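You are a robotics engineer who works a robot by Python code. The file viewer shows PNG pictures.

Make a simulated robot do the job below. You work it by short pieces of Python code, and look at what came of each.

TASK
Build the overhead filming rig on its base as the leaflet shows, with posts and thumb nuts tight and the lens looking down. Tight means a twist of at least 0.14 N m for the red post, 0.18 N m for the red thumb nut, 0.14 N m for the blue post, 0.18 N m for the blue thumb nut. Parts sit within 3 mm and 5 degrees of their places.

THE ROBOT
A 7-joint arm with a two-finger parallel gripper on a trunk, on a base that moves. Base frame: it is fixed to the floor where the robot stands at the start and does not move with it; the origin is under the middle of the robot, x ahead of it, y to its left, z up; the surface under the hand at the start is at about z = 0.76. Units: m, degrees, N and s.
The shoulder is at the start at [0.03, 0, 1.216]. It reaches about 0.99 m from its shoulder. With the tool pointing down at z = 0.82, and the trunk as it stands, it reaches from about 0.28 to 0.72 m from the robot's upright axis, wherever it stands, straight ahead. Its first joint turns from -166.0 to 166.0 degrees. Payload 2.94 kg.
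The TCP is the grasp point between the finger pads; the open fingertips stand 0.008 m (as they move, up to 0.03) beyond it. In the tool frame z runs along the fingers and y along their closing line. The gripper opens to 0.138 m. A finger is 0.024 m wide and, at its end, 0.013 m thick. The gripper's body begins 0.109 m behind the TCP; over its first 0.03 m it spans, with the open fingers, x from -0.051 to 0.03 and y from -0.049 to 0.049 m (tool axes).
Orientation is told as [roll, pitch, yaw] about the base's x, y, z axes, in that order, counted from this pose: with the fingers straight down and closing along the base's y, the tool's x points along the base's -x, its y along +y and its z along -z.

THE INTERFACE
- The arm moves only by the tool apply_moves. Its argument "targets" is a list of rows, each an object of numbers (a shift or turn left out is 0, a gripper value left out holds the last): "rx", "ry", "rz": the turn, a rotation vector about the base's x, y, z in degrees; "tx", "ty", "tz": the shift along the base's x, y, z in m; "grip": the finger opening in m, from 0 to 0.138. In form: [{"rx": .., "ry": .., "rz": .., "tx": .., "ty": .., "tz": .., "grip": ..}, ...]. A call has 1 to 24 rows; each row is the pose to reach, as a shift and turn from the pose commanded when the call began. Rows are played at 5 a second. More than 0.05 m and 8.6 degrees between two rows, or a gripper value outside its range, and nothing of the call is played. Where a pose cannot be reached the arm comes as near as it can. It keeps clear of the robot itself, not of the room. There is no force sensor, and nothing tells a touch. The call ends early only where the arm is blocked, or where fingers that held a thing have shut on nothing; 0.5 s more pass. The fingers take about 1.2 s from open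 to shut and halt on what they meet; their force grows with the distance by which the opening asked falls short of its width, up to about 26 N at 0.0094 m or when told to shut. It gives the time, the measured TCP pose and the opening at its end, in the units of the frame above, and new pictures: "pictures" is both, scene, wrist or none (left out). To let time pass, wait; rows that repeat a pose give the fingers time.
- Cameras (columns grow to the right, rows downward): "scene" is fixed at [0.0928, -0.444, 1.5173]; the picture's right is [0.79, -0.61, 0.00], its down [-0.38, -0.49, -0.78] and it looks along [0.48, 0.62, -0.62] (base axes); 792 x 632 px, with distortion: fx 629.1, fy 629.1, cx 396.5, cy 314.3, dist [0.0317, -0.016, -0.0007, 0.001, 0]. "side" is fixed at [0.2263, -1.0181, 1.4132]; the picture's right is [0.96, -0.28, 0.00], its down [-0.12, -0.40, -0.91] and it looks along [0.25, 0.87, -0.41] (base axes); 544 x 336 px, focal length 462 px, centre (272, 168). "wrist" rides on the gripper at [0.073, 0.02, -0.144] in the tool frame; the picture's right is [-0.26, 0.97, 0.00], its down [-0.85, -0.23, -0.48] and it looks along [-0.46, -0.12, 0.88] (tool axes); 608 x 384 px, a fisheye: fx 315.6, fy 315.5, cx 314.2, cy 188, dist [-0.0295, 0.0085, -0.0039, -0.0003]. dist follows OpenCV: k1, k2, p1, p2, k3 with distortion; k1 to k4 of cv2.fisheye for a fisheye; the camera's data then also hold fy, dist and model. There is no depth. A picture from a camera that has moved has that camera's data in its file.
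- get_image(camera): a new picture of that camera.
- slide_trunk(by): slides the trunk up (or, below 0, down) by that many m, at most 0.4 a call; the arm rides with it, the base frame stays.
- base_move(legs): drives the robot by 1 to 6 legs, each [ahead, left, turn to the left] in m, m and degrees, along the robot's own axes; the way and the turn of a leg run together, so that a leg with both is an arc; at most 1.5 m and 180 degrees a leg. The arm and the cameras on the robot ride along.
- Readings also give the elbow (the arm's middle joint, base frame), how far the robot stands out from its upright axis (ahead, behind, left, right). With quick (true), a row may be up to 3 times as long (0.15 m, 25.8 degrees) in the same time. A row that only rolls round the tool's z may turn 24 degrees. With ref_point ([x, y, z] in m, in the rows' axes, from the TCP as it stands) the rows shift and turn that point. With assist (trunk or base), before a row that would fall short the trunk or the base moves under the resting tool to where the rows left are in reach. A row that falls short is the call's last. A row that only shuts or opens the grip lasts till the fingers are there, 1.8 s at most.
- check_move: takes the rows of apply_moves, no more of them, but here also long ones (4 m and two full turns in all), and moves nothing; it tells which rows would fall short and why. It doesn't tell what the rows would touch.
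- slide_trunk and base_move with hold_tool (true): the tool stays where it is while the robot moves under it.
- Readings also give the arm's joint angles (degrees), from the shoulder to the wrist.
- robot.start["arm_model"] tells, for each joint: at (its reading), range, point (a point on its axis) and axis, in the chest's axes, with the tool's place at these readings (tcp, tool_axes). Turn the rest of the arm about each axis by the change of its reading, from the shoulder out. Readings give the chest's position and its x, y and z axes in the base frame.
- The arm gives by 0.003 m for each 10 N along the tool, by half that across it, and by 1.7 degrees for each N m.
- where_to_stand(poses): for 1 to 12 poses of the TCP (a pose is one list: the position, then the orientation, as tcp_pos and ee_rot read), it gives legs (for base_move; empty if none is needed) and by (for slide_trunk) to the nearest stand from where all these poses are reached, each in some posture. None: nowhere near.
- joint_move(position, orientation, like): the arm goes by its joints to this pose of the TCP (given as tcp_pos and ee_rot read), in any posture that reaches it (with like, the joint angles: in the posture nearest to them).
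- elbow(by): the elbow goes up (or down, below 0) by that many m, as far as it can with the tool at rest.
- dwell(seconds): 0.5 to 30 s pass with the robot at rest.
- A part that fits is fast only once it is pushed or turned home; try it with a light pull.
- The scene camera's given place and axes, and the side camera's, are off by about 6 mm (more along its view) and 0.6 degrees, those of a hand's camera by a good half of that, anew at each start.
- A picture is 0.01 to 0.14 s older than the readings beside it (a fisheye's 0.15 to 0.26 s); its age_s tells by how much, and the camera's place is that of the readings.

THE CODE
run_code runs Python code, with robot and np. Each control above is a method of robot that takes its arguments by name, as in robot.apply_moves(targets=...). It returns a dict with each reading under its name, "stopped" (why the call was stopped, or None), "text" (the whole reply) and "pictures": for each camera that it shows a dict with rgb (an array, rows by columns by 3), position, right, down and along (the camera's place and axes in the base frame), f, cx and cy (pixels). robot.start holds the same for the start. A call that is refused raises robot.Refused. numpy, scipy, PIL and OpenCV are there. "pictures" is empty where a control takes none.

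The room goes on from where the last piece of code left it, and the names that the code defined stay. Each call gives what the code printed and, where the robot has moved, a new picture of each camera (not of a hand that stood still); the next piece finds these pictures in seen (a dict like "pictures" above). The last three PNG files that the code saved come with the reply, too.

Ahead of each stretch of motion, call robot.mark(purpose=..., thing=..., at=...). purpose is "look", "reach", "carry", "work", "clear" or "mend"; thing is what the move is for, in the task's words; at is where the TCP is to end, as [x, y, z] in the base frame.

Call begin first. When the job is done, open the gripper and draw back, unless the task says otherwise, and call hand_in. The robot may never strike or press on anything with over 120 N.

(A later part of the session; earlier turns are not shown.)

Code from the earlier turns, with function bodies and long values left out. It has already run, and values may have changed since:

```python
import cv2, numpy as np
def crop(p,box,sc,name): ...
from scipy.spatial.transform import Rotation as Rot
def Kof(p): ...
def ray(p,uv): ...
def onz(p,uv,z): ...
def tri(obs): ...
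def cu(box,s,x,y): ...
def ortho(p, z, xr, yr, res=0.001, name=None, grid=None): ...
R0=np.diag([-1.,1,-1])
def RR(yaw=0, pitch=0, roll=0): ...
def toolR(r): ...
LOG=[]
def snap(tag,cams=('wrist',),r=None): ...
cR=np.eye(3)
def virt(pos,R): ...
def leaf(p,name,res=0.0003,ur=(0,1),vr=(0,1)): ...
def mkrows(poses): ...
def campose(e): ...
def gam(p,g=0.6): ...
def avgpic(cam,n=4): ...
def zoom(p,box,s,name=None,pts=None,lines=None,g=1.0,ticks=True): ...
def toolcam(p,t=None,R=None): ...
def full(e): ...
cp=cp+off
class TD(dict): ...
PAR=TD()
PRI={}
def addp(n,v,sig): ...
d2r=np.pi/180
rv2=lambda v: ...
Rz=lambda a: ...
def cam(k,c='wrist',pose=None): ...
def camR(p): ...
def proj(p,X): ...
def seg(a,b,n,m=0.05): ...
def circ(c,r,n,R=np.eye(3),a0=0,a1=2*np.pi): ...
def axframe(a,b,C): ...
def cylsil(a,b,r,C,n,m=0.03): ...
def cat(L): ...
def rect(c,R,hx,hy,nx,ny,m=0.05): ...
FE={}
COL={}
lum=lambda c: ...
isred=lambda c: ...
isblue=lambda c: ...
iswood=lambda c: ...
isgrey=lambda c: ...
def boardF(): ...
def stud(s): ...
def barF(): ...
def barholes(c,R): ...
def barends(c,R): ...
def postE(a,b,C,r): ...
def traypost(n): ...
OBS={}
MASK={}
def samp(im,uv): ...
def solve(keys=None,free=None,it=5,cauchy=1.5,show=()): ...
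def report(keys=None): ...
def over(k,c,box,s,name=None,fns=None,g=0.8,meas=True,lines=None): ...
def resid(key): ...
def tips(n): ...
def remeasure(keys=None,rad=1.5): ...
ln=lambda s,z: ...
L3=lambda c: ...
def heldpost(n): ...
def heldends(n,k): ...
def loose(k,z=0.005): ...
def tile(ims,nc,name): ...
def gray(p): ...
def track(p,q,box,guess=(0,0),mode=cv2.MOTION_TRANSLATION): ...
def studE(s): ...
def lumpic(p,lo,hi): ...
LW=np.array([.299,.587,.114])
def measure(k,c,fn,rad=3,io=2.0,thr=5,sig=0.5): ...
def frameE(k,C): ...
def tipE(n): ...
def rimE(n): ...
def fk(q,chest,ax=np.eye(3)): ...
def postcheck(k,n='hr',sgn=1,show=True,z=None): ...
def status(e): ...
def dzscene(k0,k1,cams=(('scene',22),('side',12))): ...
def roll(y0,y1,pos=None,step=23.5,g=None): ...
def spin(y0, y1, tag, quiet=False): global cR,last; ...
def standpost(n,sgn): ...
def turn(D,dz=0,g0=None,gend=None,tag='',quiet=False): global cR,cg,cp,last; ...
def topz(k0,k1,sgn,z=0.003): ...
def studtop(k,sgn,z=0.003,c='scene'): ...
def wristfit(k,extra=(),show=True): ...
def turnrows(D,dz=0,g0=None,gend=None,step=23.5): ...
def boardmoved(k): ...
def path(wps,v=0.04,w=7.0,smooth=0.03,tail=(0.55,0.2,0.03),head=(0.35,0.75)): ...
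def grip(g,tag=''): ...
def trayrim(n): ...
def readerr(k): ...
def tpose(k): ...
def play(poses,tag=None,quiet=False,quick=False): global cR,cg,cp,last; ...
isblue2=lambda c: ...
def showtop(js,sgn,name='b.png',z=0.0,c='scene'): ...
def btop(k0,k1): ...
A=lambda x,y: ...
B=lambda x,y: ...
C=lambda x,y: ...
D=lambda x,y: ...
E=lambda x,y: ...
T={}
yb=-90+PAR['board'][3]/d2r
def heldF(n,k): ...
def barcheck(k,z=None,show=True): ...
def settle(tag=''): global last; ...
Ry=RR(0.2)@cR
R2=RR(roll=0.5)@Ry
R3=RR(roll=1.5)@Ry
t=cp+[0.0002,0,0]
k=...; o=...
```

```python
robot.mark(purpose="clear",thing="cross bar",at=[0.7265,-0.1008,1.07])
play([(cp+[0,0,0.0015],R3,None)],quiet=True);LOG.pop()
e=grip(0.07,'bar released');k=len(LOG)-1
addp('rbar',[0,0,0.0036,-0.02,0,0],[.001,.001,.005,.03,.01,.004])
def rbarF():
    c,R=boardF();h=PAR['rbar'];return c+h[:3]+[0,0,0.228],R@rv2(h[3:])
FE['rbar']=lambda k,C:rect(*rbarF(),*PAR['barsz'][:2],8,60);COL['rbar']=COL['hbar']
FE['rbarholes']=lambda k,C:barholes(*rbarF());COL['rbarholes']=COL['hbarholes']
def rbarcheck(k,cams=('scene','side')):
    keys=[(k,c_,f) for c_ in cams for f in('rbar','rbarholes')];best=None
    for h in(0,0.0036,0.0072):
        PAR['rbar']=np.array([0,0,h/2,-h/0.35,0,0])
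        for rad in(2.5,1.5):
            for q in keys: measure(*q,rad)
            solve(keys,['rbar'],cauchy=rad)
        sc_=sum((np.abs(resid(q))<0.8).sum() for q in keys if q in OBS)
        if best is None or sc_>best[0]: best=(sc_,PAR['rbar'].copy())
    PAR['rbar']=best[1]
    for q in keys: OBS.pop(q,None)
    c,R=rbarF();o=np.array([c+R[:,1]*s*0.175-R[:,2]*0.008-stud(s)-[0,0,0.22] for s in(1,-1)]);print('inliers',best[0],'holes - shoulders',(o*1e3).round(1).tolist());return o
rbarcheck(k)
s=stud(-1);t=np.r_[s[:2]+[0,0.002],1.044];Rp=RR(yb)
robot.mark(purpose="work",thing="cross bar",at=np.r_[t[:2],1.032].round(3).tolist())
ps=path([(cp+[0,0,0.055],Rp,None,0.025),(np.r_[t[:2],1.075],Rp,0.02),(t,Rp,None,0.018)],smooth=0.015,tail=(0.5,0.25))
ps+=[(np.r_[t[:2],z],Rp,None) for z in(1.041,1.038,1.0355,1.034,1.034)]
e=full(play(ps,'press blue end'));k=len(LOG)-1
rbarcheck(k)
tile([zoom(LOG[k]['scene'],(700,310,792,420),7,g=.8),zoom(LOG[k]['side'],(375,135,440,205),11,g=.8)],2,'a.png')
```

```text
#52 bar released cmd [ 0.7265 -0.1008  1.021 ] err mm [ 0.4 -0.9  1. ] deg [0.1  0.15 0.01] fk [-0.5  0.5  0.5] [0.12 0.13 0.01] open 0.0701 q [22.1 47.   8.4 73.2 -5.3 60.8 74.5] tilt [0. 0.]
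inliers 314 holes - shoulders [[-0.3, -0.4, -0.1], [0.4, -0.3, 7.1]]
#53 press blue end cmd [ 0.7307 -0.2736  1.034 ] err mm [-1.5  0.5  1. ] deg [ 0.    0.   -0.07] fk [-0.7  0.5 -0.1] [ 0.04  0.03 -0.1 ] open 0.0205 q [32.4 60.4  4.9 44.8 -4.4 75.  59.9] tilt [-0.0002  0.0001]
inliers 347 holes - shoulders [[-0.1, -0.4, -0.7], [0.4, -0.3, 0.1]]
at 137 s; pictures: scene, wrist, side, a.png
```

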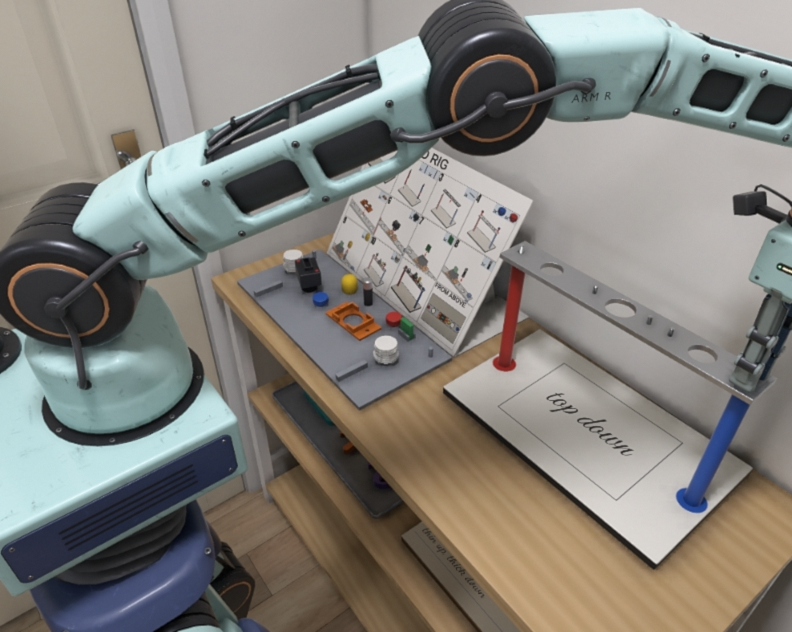

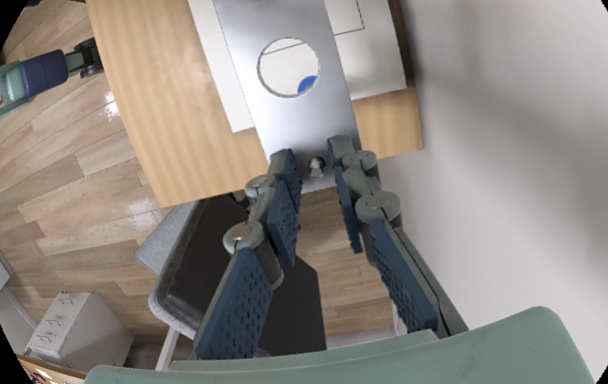

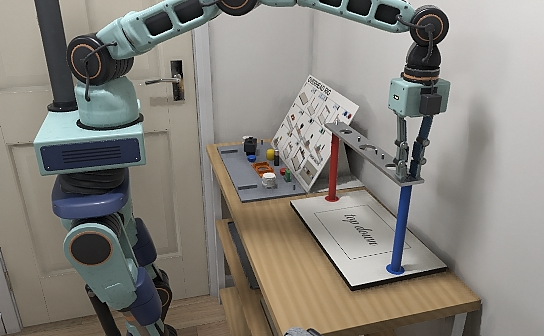

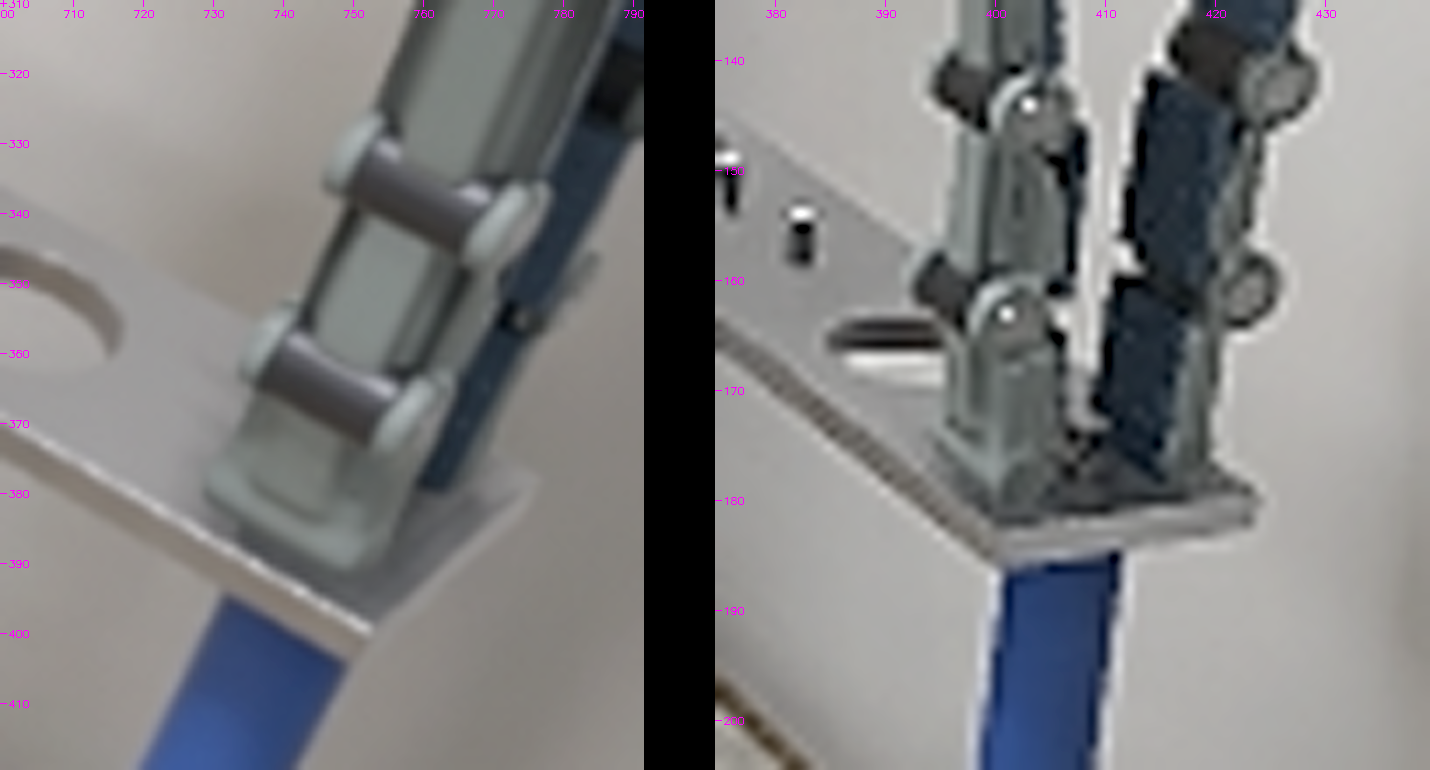

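```python
ZM=PAR['postsz'][1]
def topcirc(n): return lambda k,C:circ(PAR[n][:3],PAR[n][3],40)
anyedge=lambda i,o:np.abs(i@LW-o@LW)>8
addp('rnut',np.r_[T['rnut'],0.015],.002);FE['rnut']=topcirc('rnut');COL['rnut']=lambda i,o:isred(i)&anyedge(i,o)
addp('bnut',np.r_[T['bnut'],0.015],.002);FE['bnut']=topcirc('bnut');COL['bnut']=lambda i,o:isblue2(i)&anyedge(i,o)
addp('lamp1',np.r_[T['lamp1'],0.02],.003);FE['lamp1']=topcirc('lamp1');COL['lamp1']=lambda i,o:(i@LW>o@LW+10)
addp('lamp2',np.r_[T['lamp2'],0.02],.003);FE['lamp2']=topcirc('lamp2');COL['lamp2']=COL['lamp1']
def fitobj(names,fns,vs,rads=(3,1.5),rep=True,keep=False,thr=3):
    keys=[(k,c,f) for k,c in vs for f in fns]
    for rad in rads:
        for q in keys: measure(*q,rad,thr=thr)
        solve(keys,names,cauchy=max(rad,1.5),show=names if rad==rads[-1] else ())
    if rep: report(keys)
    return keys
def drop(keys):
    for q in keys: OBS.pop(q,None)
vs=[(1,'wrist'),(22,'wrist'),(23,'wrist'),(43,'wrist'),(5,'wrist'),(41,'scene'),(41,'side')]
for n in('rnut','bnut','lamp1','lamp2'): drop(fitobj([n],[n],vs))
# leaflet foot line
for uv,j in(((547,100),43),((543,220),43),((400,70),23),((340,123),23)): print(onz(cam(j),uv,0.766))
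def fingerboxes(P,yaw,op,th=0.014):
    Rt=RR(yaw)@R0;return [np.array([np.array(P)+Rt@[a,s*b,0] for a,b in((.012,op/2),(.012,op/2+th),(-.012,op/2+th),(-.012,op/2),(.012,op/2))]) for s in(1,-1)]
P=np.r_[PAR['rnut'][:2],0.776]
tile([zoom(cam(23),(330,0,450,100),7,g=.7,lines=[proj(cam(23),b) for b in fingerboxes(P,-72,0.04)]),zoom(cam(1),(420,60,490,120),12,g=.7,lines=[proj(cam(1),b) for b in fingerboxes(P,-72,0.04)])],2,'a.png')
tile([over(43,'wrist',(360,15,450,100),9,None,['bnut']),over(43,'wrist',(480,190,560,270),9,None,['rnut'])],2,'b.png')
```

```text
rnut [641.58 282.16 787.1   14.65] +- [0.08 0.08 0.09 0.05]
1wr rnut n25 0.13; 22wr rnut n31 0.26; 23wr rnut n35 0.59; 43wr rnut n35 0.42; 5wr rnut n38 0.29; 41sc rnut n36 0.40; 41si rnut n22 0.22
bnut [565.21 415.9  786.69  14.88] +- [0.11 0.09 0.2  0.07]
1wr bnut n32 0.20; 43wr bnut n21 0.32; 41sc bnut n33 0.37; 41si bnut n30 0.31
lamp1 [570.22 210.38 809.45  19.25] +- [0.08 0.08 0.16 0.06]
1wr lamp1 n40 0.13; 22wr lamp1 n19 0.11; 23wr lamp1 n40 0.14; 41sc lamp1 n40 0.09; 41si lamp1 n40 0.12
lamp2 [581.63 546.12 809.63  19.27] +- [0.09 0.11 0.2  0.07]
1wr lamp2 n39 0.14; 5wr lamp2 n40 0.14; 41sc lamp2 n40 0.14; 41si lamp2 n27 0.24
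[0.6755 0.3703 0.766 ]
[0.6825 0.2626 0.766 ]
[0.6767 0.2624 0.766 ]
[0.6758 0.1759 0.766 ]
at 137 s; pictures: a.png, b.png
```

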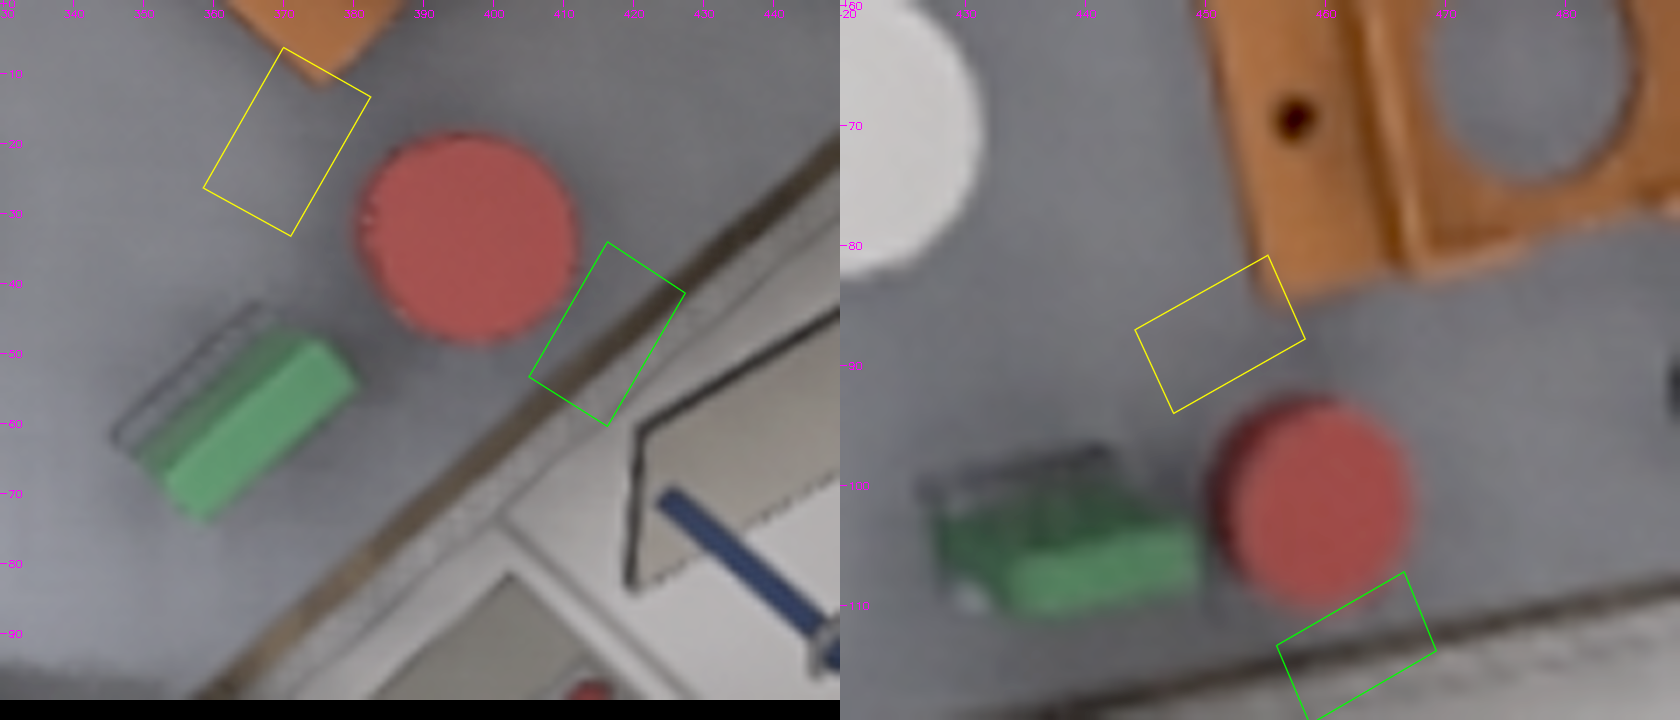

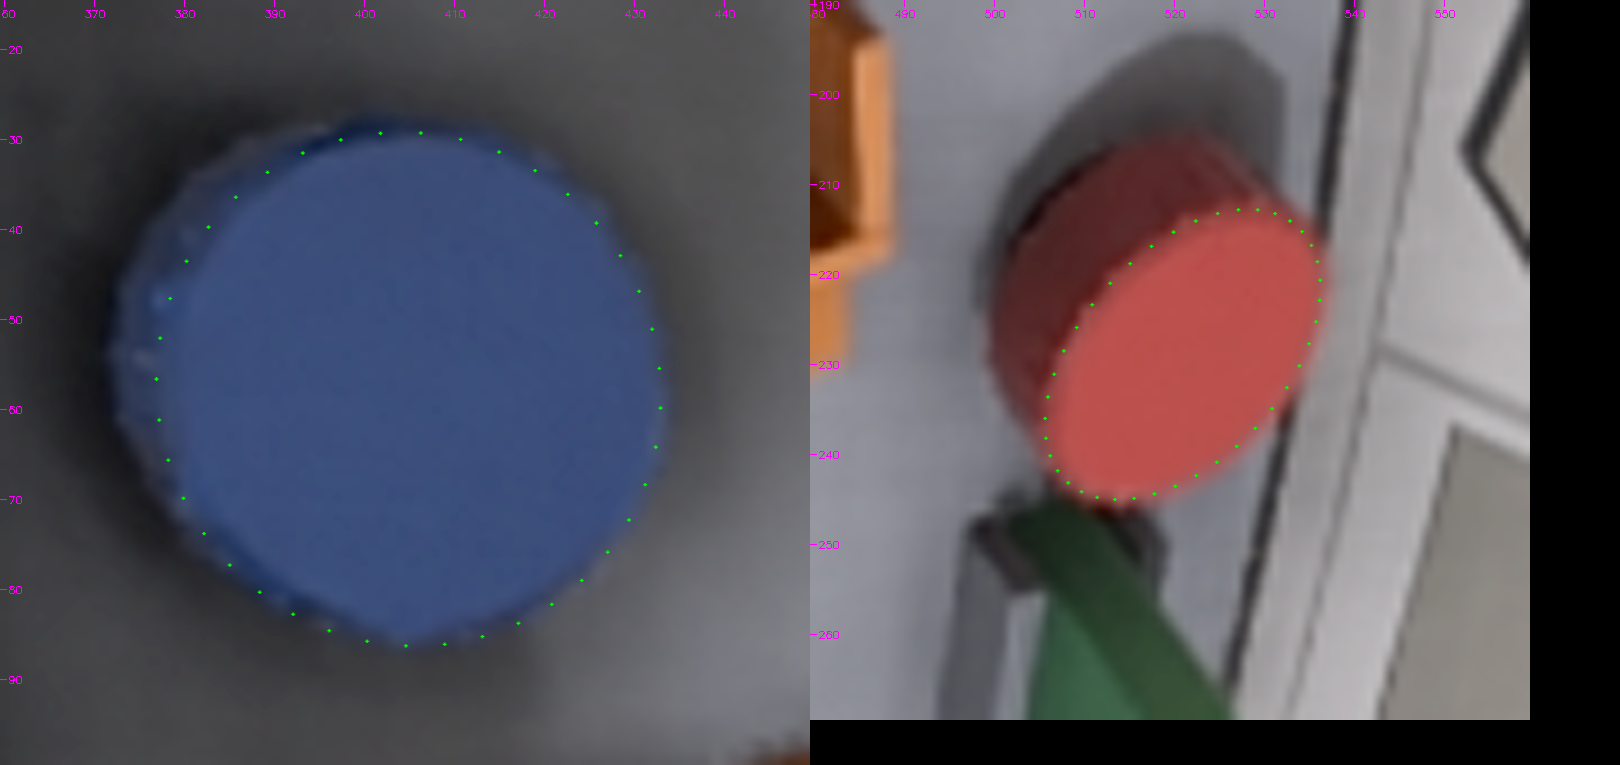

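```python
robot.mark(purpose="work",thing="cross bar",at=[0.731,-0.274,1.029])
e=full(play([(cp-[0,0,h],cR,None) for h in(0.003,0.005)],'push home'));rbarcheck(len(LOG)-1)
g=np.array([0.6418,0.2824,0.8028])
robot.mark(purpose="reach",thing="red thumb nut",at=g.round(3).tolist())
ps=path([(cp+[0,0,0.055],cR,None,0.035),((0.60,-0.03,1.06),RR(-78),0.037),((0.60,0.17,0.96),RR(-66)),(np.r_[g[:2],0.875],RR(-62)),(g,RR(-62),None,0.025)],v=0.048,smooth=0.02)
print(len(ps))
e=full(play(ps,'at red nut'));k=len(LOG)-1
addp('rnut',PAR['rnut'].copy(),[.002,.002,.0005,.001]);drop(fitobj(['rnut'],['rnut'],[(k,'wrist')]))
P,Rt=tpose(k);print('nut in tool',Rt.T@(PAR['rnut'][:3]-P)*1e3)
over(k,'wrist',(200,80,440,270),5,'a.png',['rnut']);
```

```text
#54 push home cmd [ 0.7307 -0.2736  1.029 ] err mm [-1.7  0.5  5.9] deg [-0.1  -0.1  -0.07] fk [-0.2  0.2  5.1] [-0.03 -0.09 -0.1 ] open 0.0205 q [32.4 60.4  4.9 44.8 -4.4 74.9 59.9] tilt [-0.0008  0.0005]
inliers 344 holes - shoulders [[-0.0, -0.5, -0.8], [0.1, -0.4, 0.2]]
22
#55 at red nut cmd [0.6418 0.2824 0.8028] err mm [ 1.1 -0.9 -0.2] deg [ 0.   0.  -0.1] fk [ 0.3 -0.7 -1.2] [-0.04 -0.11  0.03] open 0.037 q [-16.2  61.8   9.8  88.6 -17.1  31.   97.6] tilt [0. 0.]
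rnut [640.96 283.31 787.06  14.76] +- [0.11 0.24 0.5  0.08]
55wr rnut n30 0.17
nut in tool [ 1.8604 -0.4536 15.2449]
at 142 s; pictures: scene, wrist, side, a.png
```

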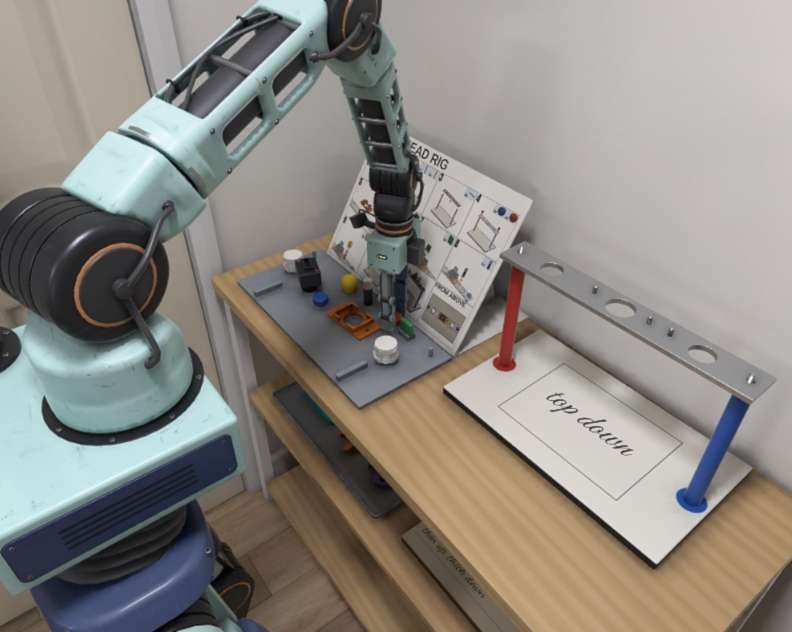

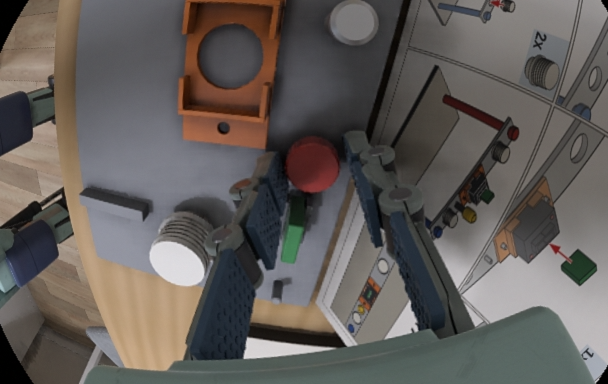

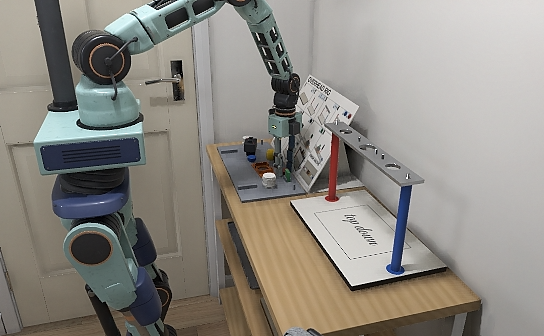

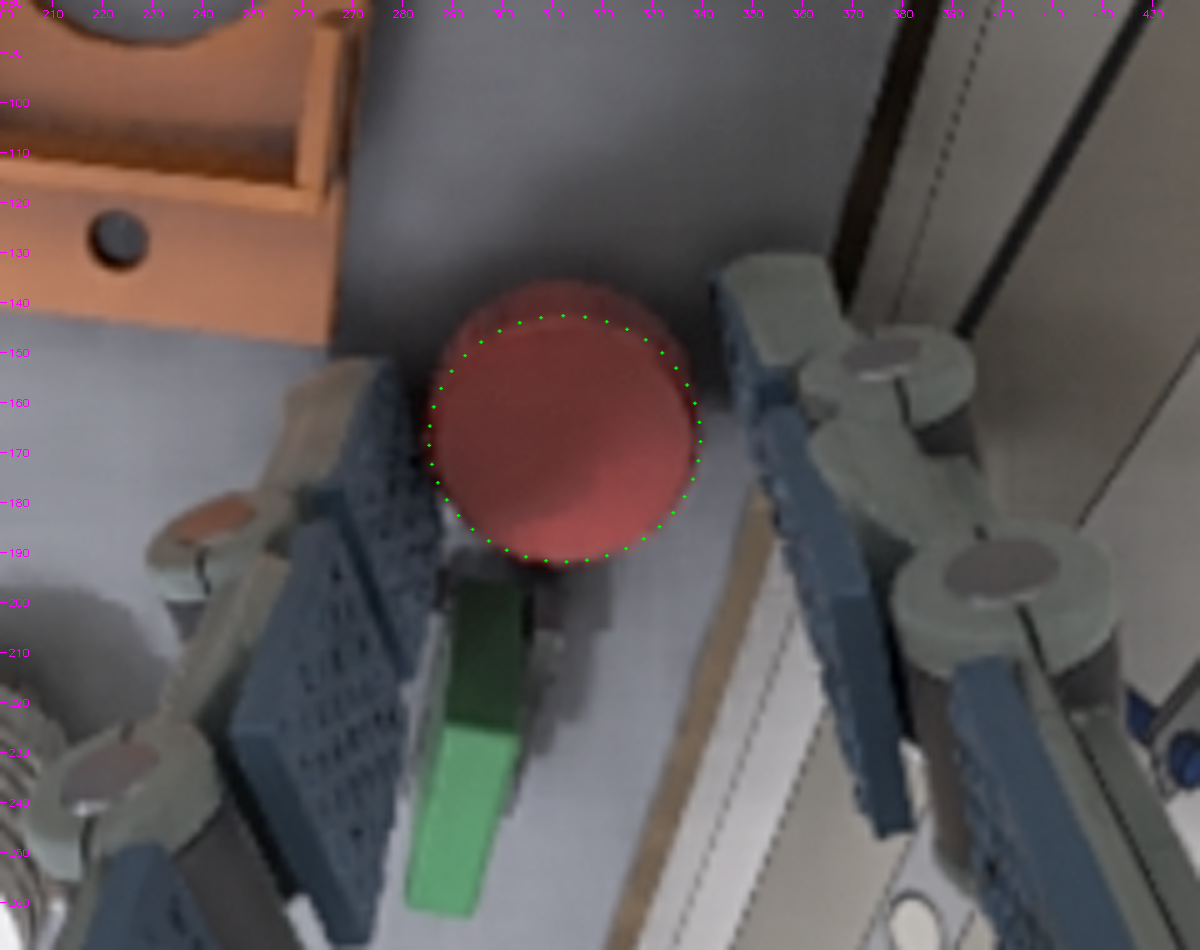

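```python
cp_=cp+(cR@R0)@np.array([0.0008,-0.0003,0])
play([(cp_,cR,0.033)],quiet=True);LOG.pop()
e=grip(0.0,'red nut gripped');kg=len(LOG)-1;assert 0.026<e['opening']<0.033
s=stud(1);ZB=s[2]+0.228;hz=cp[2]-0.0005-ZM
t=np.r_[s[:2],ZB+hz+0.012+0.006]
robot.mark(purpose="carry",thing="red thumb nut",at=t.round(3).tolist())
def carry(wps,tag,**kw):
    ps=path(wps,**kw);n=-(-len(ps)//24);print('rows',len(ps));return full(play(ps,tag))
def mkrows(poses):
    rows=[];prev=np.zeros(3)
    for P,R,g in poses:
        rv=Rot.from_matrix(R@cR.T).as_rotvec(degrees=True); d=np.array(P)-cp
        a=np.linalg.norm(rv)
        if a>1e-6:
            alt=rv*(a-360)/a
            if np.linalg.norm(alt-prev)<np.linalg.norm(rv-prev): rv=alt
        prev=rv
        row=dict(tx=float(d[0]),ty=float(d[1]),tz=float(d[2]),rx=float(rv[0]),ry=float(rv[1]),rz=float(rv[2]))
        if g is not None: row['grip']=float(g)
        rows.append(row)
    return rows
e=carry([(cp+[0,0,0.05],cR,None,0.03),((0.63,0.24,0.98),RR(-10)),((0.66,0.14,1.09),RR(55)),(np.r_[s[:2],1.11],RR(115)),(t,RR(165),None,0.02)],'red nut over stud',w=8.5,smooth=0.025)
k=settle('red nut hover')
addp('nutsz',[0.015,0.016],[.0003,.001])
def cylends(n,k,sz):
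    P,Rt=tpose(k);h=PAR[n];L=PAR[sz][1];return P+Rt@h[:3],P+Rt@(h[:3]+L*np.array([h[3],h[4],-1]))
def cylE(a,b,r,C,bev=0.0003):
    F,d=axframe(a,b,C);return circ(b-F[:,2]*bev,r-bev,48,F),cat([circ(a+F[:,2]*bev,r-bev,20,F,-1.4,1.4),cylsil(a,b,r,C,4,0.2)])
def defcyl(n,sz,col):
    FE[n+'T']=lambda k,C:cylE(*cylends(n,k,sz),PAR[sz][0],C)[0];FE[n+'B']=lambda k,C:cylE(*cylends(n,k,sz),PAR[sz][0],C)[1]
    COL[n+'T']=lambda i,o:col(i)&(np.abs(i@LW-o@LW)>5);COL[n+'B']=lambda i,o:col(i)&~col(o)&(np.abs(i@LW-o@LW)>5)
isred2=lambda c:(c[...,0]>1.4*c[...,1])&(c[...,0]>1.4*c[...,2])&(c[...,1]<1.25*c[...,2]+4)
addp('hrn',[0,0,hz,0,0],[.002,.001,.0007,.01,.01]);defcyl('hrn','nutsz',isred2)
def zat(k,c,X,h,s,fns,g=0.8,**kw):
    u=proj(cam(k,c),X)[0];return over(k,c,(u[0]-h,u[1]-h,u[0]+h,u[1]+h),s,None,fns,g=g,**kw)
addp('rbar',[0,0,0,0,0,0],[.001,.001,.0003,.001,.002,.004])
for c_ in('scene','side'):
    for f in('rbar','rbarholes'): measure(55,c_,f,1.5)
keys=fitobj(['hrn','nutsz','d%d'%k,'rbar'],['hrnT','hrnB','rbar','rbarholes','board','frame'],[(k,'wrist'),(k,'scene'),(k,'side')])
a,b=cylends('hrn',k,'nutsz');print('nut bottom - bar top at stud',(a-s-[0,0,0.228])*1e3)
tile([zat(k,'wrist',a,50,5,['hrnT','hrnB']),zat(k,'scene',a,25,10,['hrnT','hrnB']),zat(k,'side',a,18,14,['hrnT','hrnB'])],3,'a.png');over(k,'wrist',(0,0,608,384),2.4,'b.png');
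```

```text
#56 red nut gripped cmd [0.6412 0.283  0.8028] err mm [ 1.7  0.6 -0.4] deg [-0.09 -0.05 -0.1 ] fk [ 0.7  0.8 -0.3] [ 0.03 -0.17 -0.06] open 0.0299 q [-16.4  61.7   9.8  88.6 -17.   31.   97.8] tilt [0.0001 0.    ]
rows 32
#57 red nut over stud cmd [0.7221 0.0744 1.0558] err mm [ 1.5 -0.2 -0.4] deg [ 0.12  0.07 -0.  ] fk [0.6 0.6 0.2] [0.24 0.08 0.13] open 0.0299 q [  35.9   57.5   65.5   80.5  -52.3   75.1 -132.9] tilt [0. 0.]
#58 red nut hover cmd [0.7221 0.0744 1.0558] err mm [ 1.5 -0.3 -0.5] deg [ 0.12  0.07 -0.  ] fk [0.6 0.6 0.2] [0.24 0.08 0.03] open 0.0299 q [  35.9   57.5   65.5   80.5  -52.3   75.1 -132.8] tilt [0. 0.]
hrn [-1.39 -0.03 31.94 -2.62 17.17] +- [0.16 0.11 0.35 8.77 7.96]
nutsz [14.89 14.96] +- [0.06 0.34]
d58 [1.06 0.47 0.05 3.5  3.21 0.15] +- [0.22 0.18 0.23 0.73 0.87 0.91]
rbar [-0.21 -0.64  0.03 -0.17 -4.07  3.54] +- [0.15 0.13 0.12 0.56 1.45 0.76]
58wr hrnT n35 0.22; 58wr hrnB n17 0.32; 58wr rbar n66 0.34; 58wr rbarholes n58 0.46; 58wr board n15 0.10; 58wr frame n31 0.04; 58sc hrnT n13 0.26; 58sc hrnB n11 0.62; 58sc rbar n125 0.13; 58sc rbarholes n79 0.27; 58sc board n110 0.21; 58sc frame n112 0.12; 58si hrnT n6 0.51; 58si rbar n127 0.08; 58si rbarholes n86 0.17; 58si board n103 0.11; 58si frame n96 0.16
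nut bottom - bar top at stud [-0.3769  0.9732 19.1205]
at 151 s; pictures: scene, wrist, side, a.png, b.png
```

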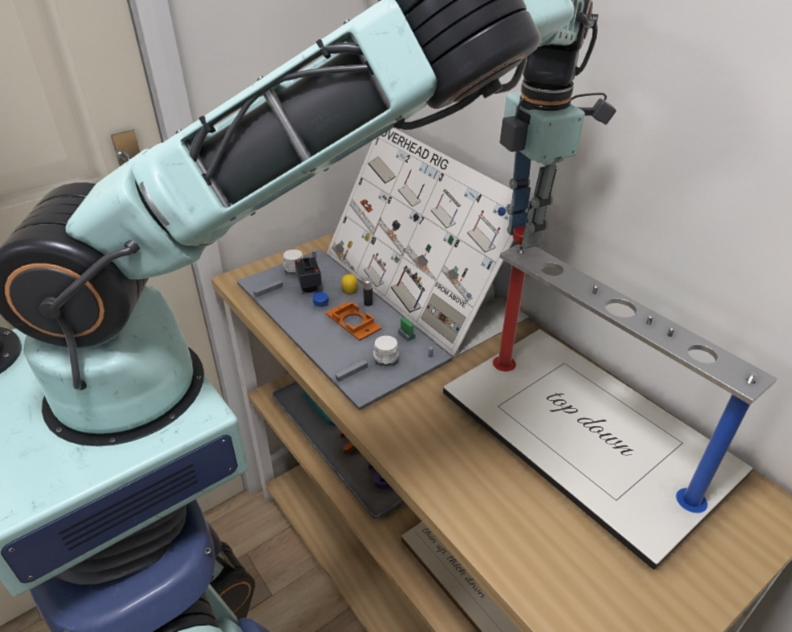

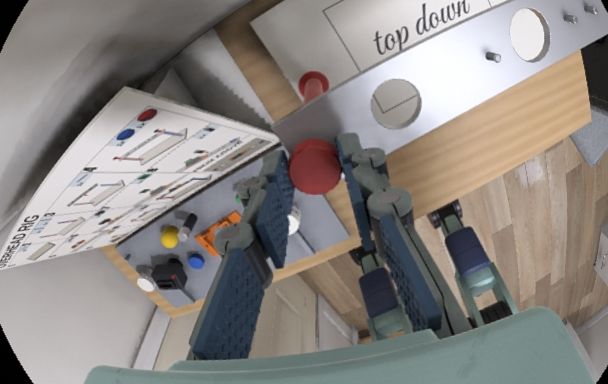

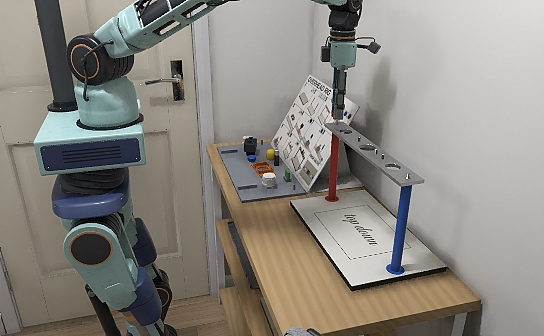

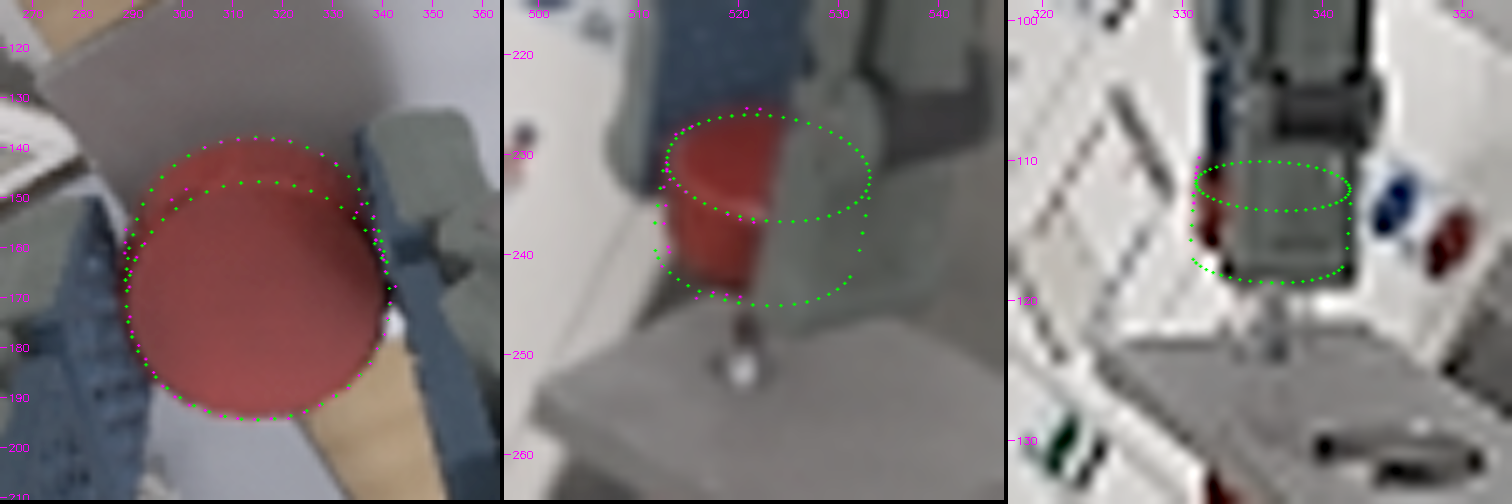

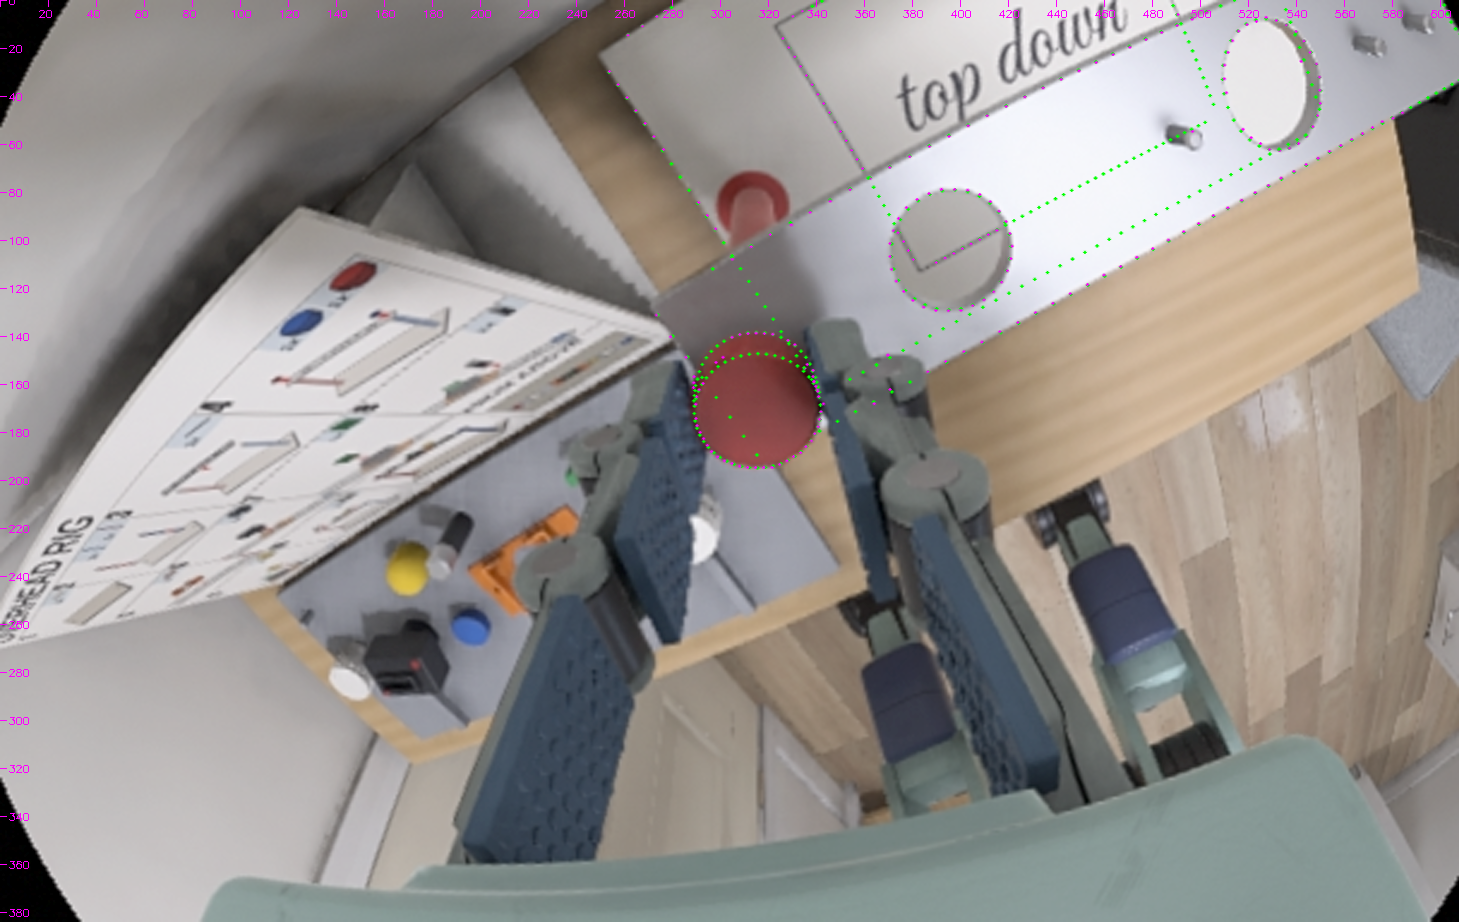

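```python
drop([q for q in OBS if q[0]==58 and q[1]!='wrist' and q[2] in('board','frame','rbar','rbarholes')]);drop([(58,'side','hrnT'),(58,'side','hrnB')])
print(track(LOG[56]['wrist'],LOG[58]['wrist'],(295,175,335,192)))
MASK[(58,'wrist','rdisc')]=lambda u,i:u[:,1]<92
measure(58,'wrist','rdisc',1.5)
PRI['rbar']=(np.zeros(6),np.array([.001,.001,.0006,.001,.002,.004]))
PRI['hrn']=(np.array([0,0,hz,0,0]),np.array([.002,.001,.0005,.005,.005]))
solve(it=3);remeasure([q for q in OBS if q[0] in(55,58)]);solve(it=3,show=['wm','wi','scenem','board','boardsz','barsz','postsz','rbar','hrn','nutsz','d58']);report([q for q in OBS if q[0] in(55,58)])
s=stud(1);a,b=cylends('hrn',58,'nutsz');print(s,'nut bottom - bar top at stud',(a-s-[0,0,0.228])*1e3)
tile([over(j,'wrist',(275,125,355,205),9,None,['hrnT','hrnB'],g=.6) for j in(56,58)],2,'a.png')
```

```text
(array([314.5, 183. ]), array([313.1296, 179.7827]), 0.6843404202518802)
wm [-1.24 -2.21  5.03 -9.54 -3.39 -3.15] +- [0.25 0.19 0.6  1.13 0.93 0.91]
wi [  -0.05  111.34 -223.78] +- [  0.56 327.91 249.6 ]
scenem [-1.48 -1.   -2.98 -0.68 -4.47  7.6 ] +- [1.02 0.94 1.06 0.75 1.06 0.94]
board [ 726.35 -100.66  775.93   24.67] +- [0.21 0.2  0.61 0.71]
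boardsz [119.94 199.95 175.05  20.31] +- [0.13 0.16 0.12 0.09]
barsz [ 27.82 191.93 116.08  16.72  20.17   4.51] +- [0.07 0.18 0.11 0.07 0.06 0.2 ]
postsz [ 10.75 768.38 219.99] +- [0.07 0.7  0.37]
rbar [-0.25 -0.58  0.08 -0.3  -0.99  3.23] +- [0.2  0.18 0.23 0.62 1.85 0.83]
hrn [-1.31  0.21 32.67 -1.05  1.68] +- [0.27 0.16 0.45 4.9  4.78]
nutsz [14.69 15.35] +- [0.11 0.52]
d58 [ 0.79  0.21 -0.31  3.91  2.73  0.67] +- [0.31 0.31 0.3  0.96 1.03 0.97]
55sc rbar n126 0.07; 55sc rbarholes n74 0.14; 55si rbar n130 0.06; 55si rbarholes n85 0.11; 58wr hrnT n35 0.22; 58wr hrnB n6 0.54; 58wr rbar n65 0.09; 58wr rbarholes n58 0.27; 58wr board n15 0.10; 58wr frame n31 0.04; 58sc hrnT n9 0.18; 58sc hrnB n9 0.32; 58wr rdisc n24 0.13
[0.722  0.0743 0.7759] nut bottom - bar top at stud [-0.597   0.5197 18.9088]
at 151 s; pictures: a.png
```

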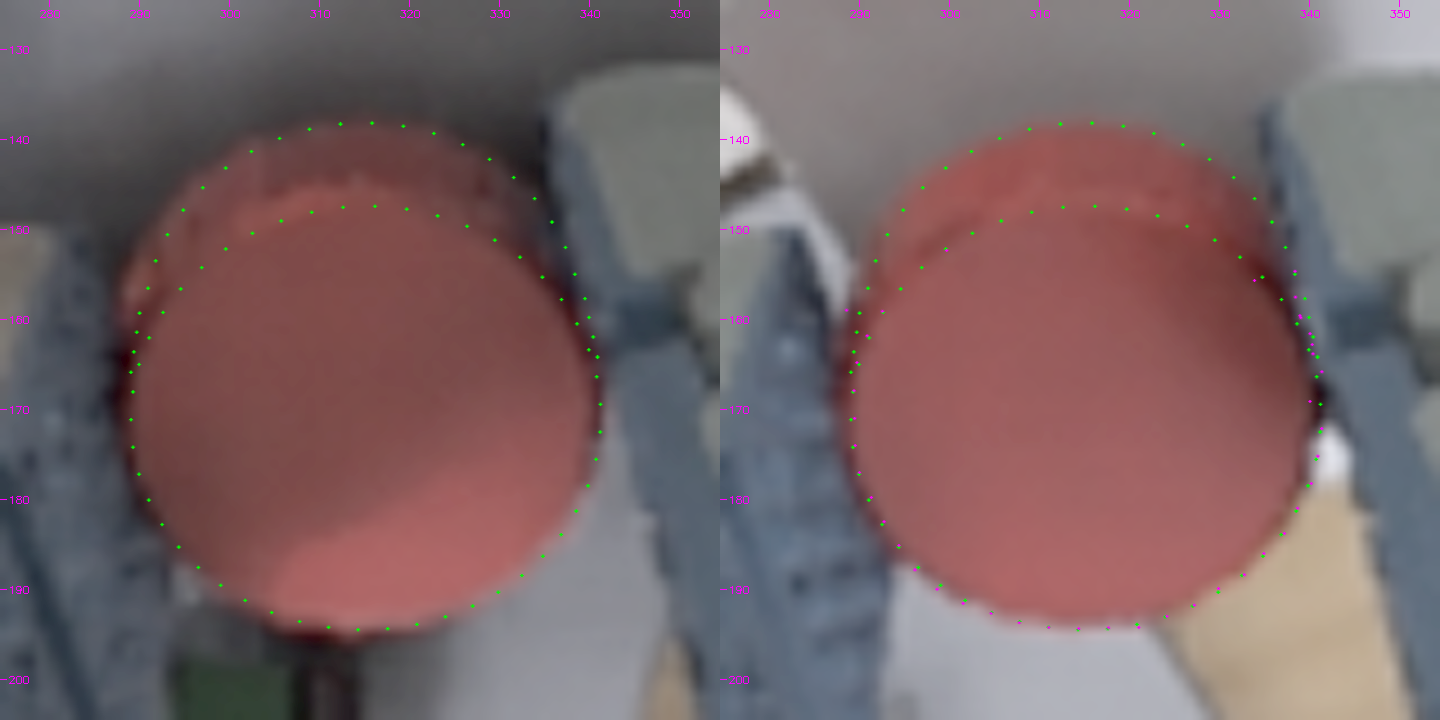

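```python
ZM=PAR['postsz'][1];ZB=stud(1)[2]+0.228
t=cp+[0.0007,-0.0005,0];R_=cR.copy()
e=full(play([(t-[0,0,h],R_,None) for h in(0.001,0.003,0.0055,0.008,0.0105,0.011,0.011)],'red nut on stud'));k=len(LOG)-1
def nutcheck(k,n,sgn,show=True,sz='nutsz',target=None,fns=('rbar','rbarholes','board','frame')):
    addp('d%d'%k,readerr(k),[.0007,.0007,.003]+[.2*d2r,.2*d2r,2*d2r])
    h0=PAR[n].copy();pr=PRI[n];addp(n,h0,[.002,.001,.0002,.01,.01])
    keys=[(k,'wrist',f) for f in(n+'T',n+'B')+tuple(fns)]
    for rad in(4,2,1.5):
        for q in keys: measure(*q,rad if q[2][:len(n)]!=n else min(rad,2.5),thr=3)
        solve(keys,[n,'d%d'%k],cauchy=max(rad,1.5),show=[n,'d%d'%k] if rad<2 else ())
    report(keys);a,b=cylends(n,k,sz);o=a-(stud(sgn)+[0,0,0.228] if target is None else target);print('bottom - seat',(o*1e3).round(1))
    if show: tile([zat(k,'wrist',a,50,5,[n+'T',n+'B']),zat(k,'scene',a,25,10,[n+'T',n+'B']),zat(k,'side',a,18,14,[n+'T',n+'B'])],3,'a.png')
    drop(keys);h=PAR[n];PAR[n]=h0;PRI[n]=pr;return o,h
o,h=nutcheck(k,'hrn',1)
```

```text
#59 red nut on stud cmd [0.7228 0.0739 1.0448] err mm [ 0.4  0.  -0.3] deg [ 0.22  0.04 -0.  ] fk [ 0.2 -0.3  0.6] [ 0.18 -0.03  0.08] open 0.0299 q [  35.9   58.1   64.8   81.1  -52.9   73.9 -132.6] tilt [0. 0.]
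hrn [ -1.21   0.16  32.72 -12.03   0.1 ] +- [0.15 0.11 0.19 7.71 8.  ]
d59 [0.26 0.19 0.62 3.72 2.4  0.89] +- [0.1  0.1  0.16 0.55 0.69 0.68]
59wr hrnT n43 0.25; 59wr hrnB n8 0.42; 59wr rbar n63 0.11; 59wr rbarholes n60 0.29; 59wr board n24 0.08; 59wr frame n31 0.03
bottom - seat [-0.3  0.   8.8]
at 152 s; pictures: scene, wrist, side, a.png
```

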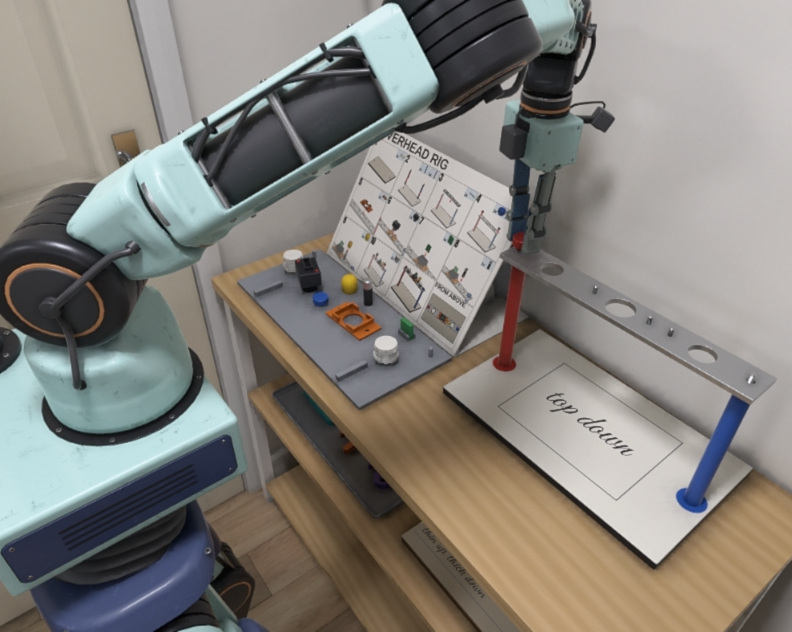

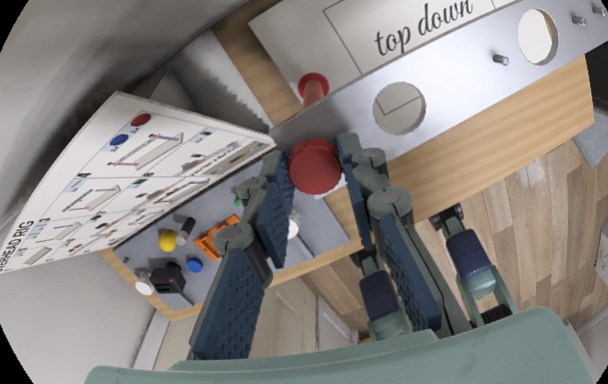

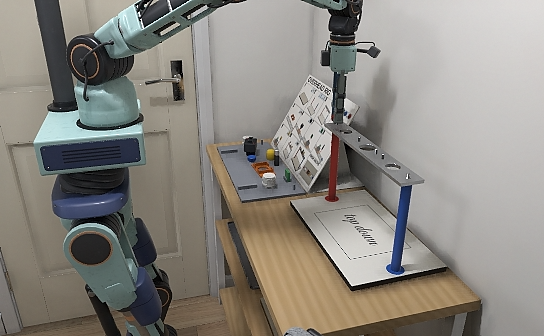

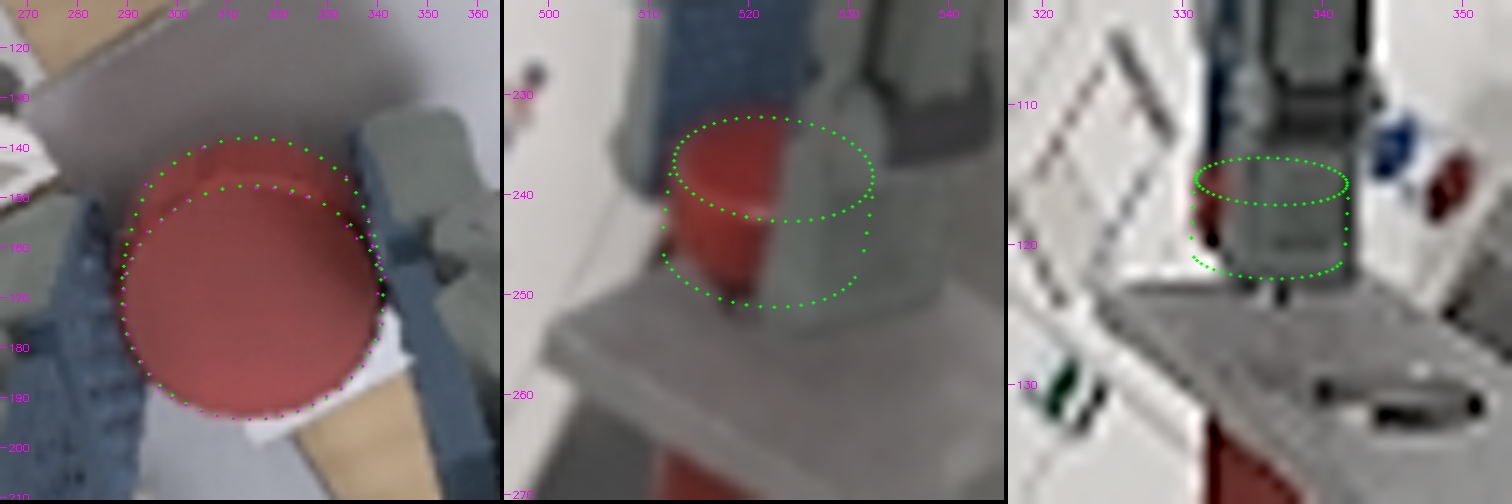

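```python
t=cp.copy()
robot.mark(purpose="work",thing="red thumb nut",at=(t-[0,0,0.0065]).round(3).tolist())
e=full(play([(t-[0,0,h],R_,None) for h in(0.003,0.0065,0.0065)],'red nut on thread'));k=len(LOG)-1
o,h=nutcheck(k,'hrn',1,show=False)
def yawof(R): return np.degrees(np.arctan2(R[1,0],R[0,0]))
def turnabout(D,hxy,tag):
    off=lambda R:(R@R0)@np.r_[hxy,0];ax=cp+off(cR)
    ps=[(ax-off(RR(r['rz'])@cR),RR(r['rz'])@cR,None) for r in turnrows(D,step=22)]
    return full(play(ps,tag,quick=True)),ax
assert o[2]<0.0075
e,ax=turnabout(-330,h[:2],'rn stroke 1');k=len(LOG)-1;print(ax)
o,h=nutcheck(k,'hrn',1)
```

```text
#60 red nut on thread cmd [0.7228 0.0739 1.0383] err mm [ 1.2 -0.6  6.2] deg [ 0.1  -0.03  0.  ] fk [1.1 0.9 5.7] [ 0.09 -0.11  0.12] open 0.0299 q [  35.6   58.2   64.6   81.   -53.    73.8 -132.5] tilt [-0.001  -0.0001]
hrn [ -1.21   0.08  32.75 -11.12   3.04] +- [0.16 0.12 0.19 7.79 8.03]
d60 [-0.08 -0.09  5.57  2.94  1.79  0.33] +- [0.09 0.09 0.16 0.55 0.69 0.66]
60wr hrnT n43 0.30; 60wr hrnB n7 0.42; 60wr rbar n64 0.10; 60wr rbarholes n60 0.26; 60wr board n24 0.11; 60wr frame n31 0.03
bottom - seat [-0.6 -0.2  7.2]
#61 rn stroke 1 cmd [0.7227 0.0745 1.0383] err mm [-0.8 -0.1  4.9] deg [ 0.03 -0.1   0.  ] fk [0.1 0.8 3.2] [0.08 0.01 0.18] open 0.0299 q [ -2.   40.4  -2.4  81.2   1.9  58.5 164. ] tilt [-0.0008 -0.0003]
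[0.7216 0.0741 1.0383]
hrn [ -0.96  -0.09  32.65 -15.01  11.57] +- [0.14 0.12 0.19 6.99 8.08]
d61 [-0.15  0.92  2.06 -4.5   6.82 12.27] +- [0.17 0.14 0.28 0.64 2.57 1.24]
61wr hrnT n32 0.20; 61wr hrnB n11 0.35; 61wr rbar n24 0.51; 61wr rbarholes n25 0.56; 61wr board n14 0.40; 61wr frame n33 0.60
bottom - seat [-0.6  0.8  3.8]
at 157 s; pictures: scene, wrist, side, a.png
```

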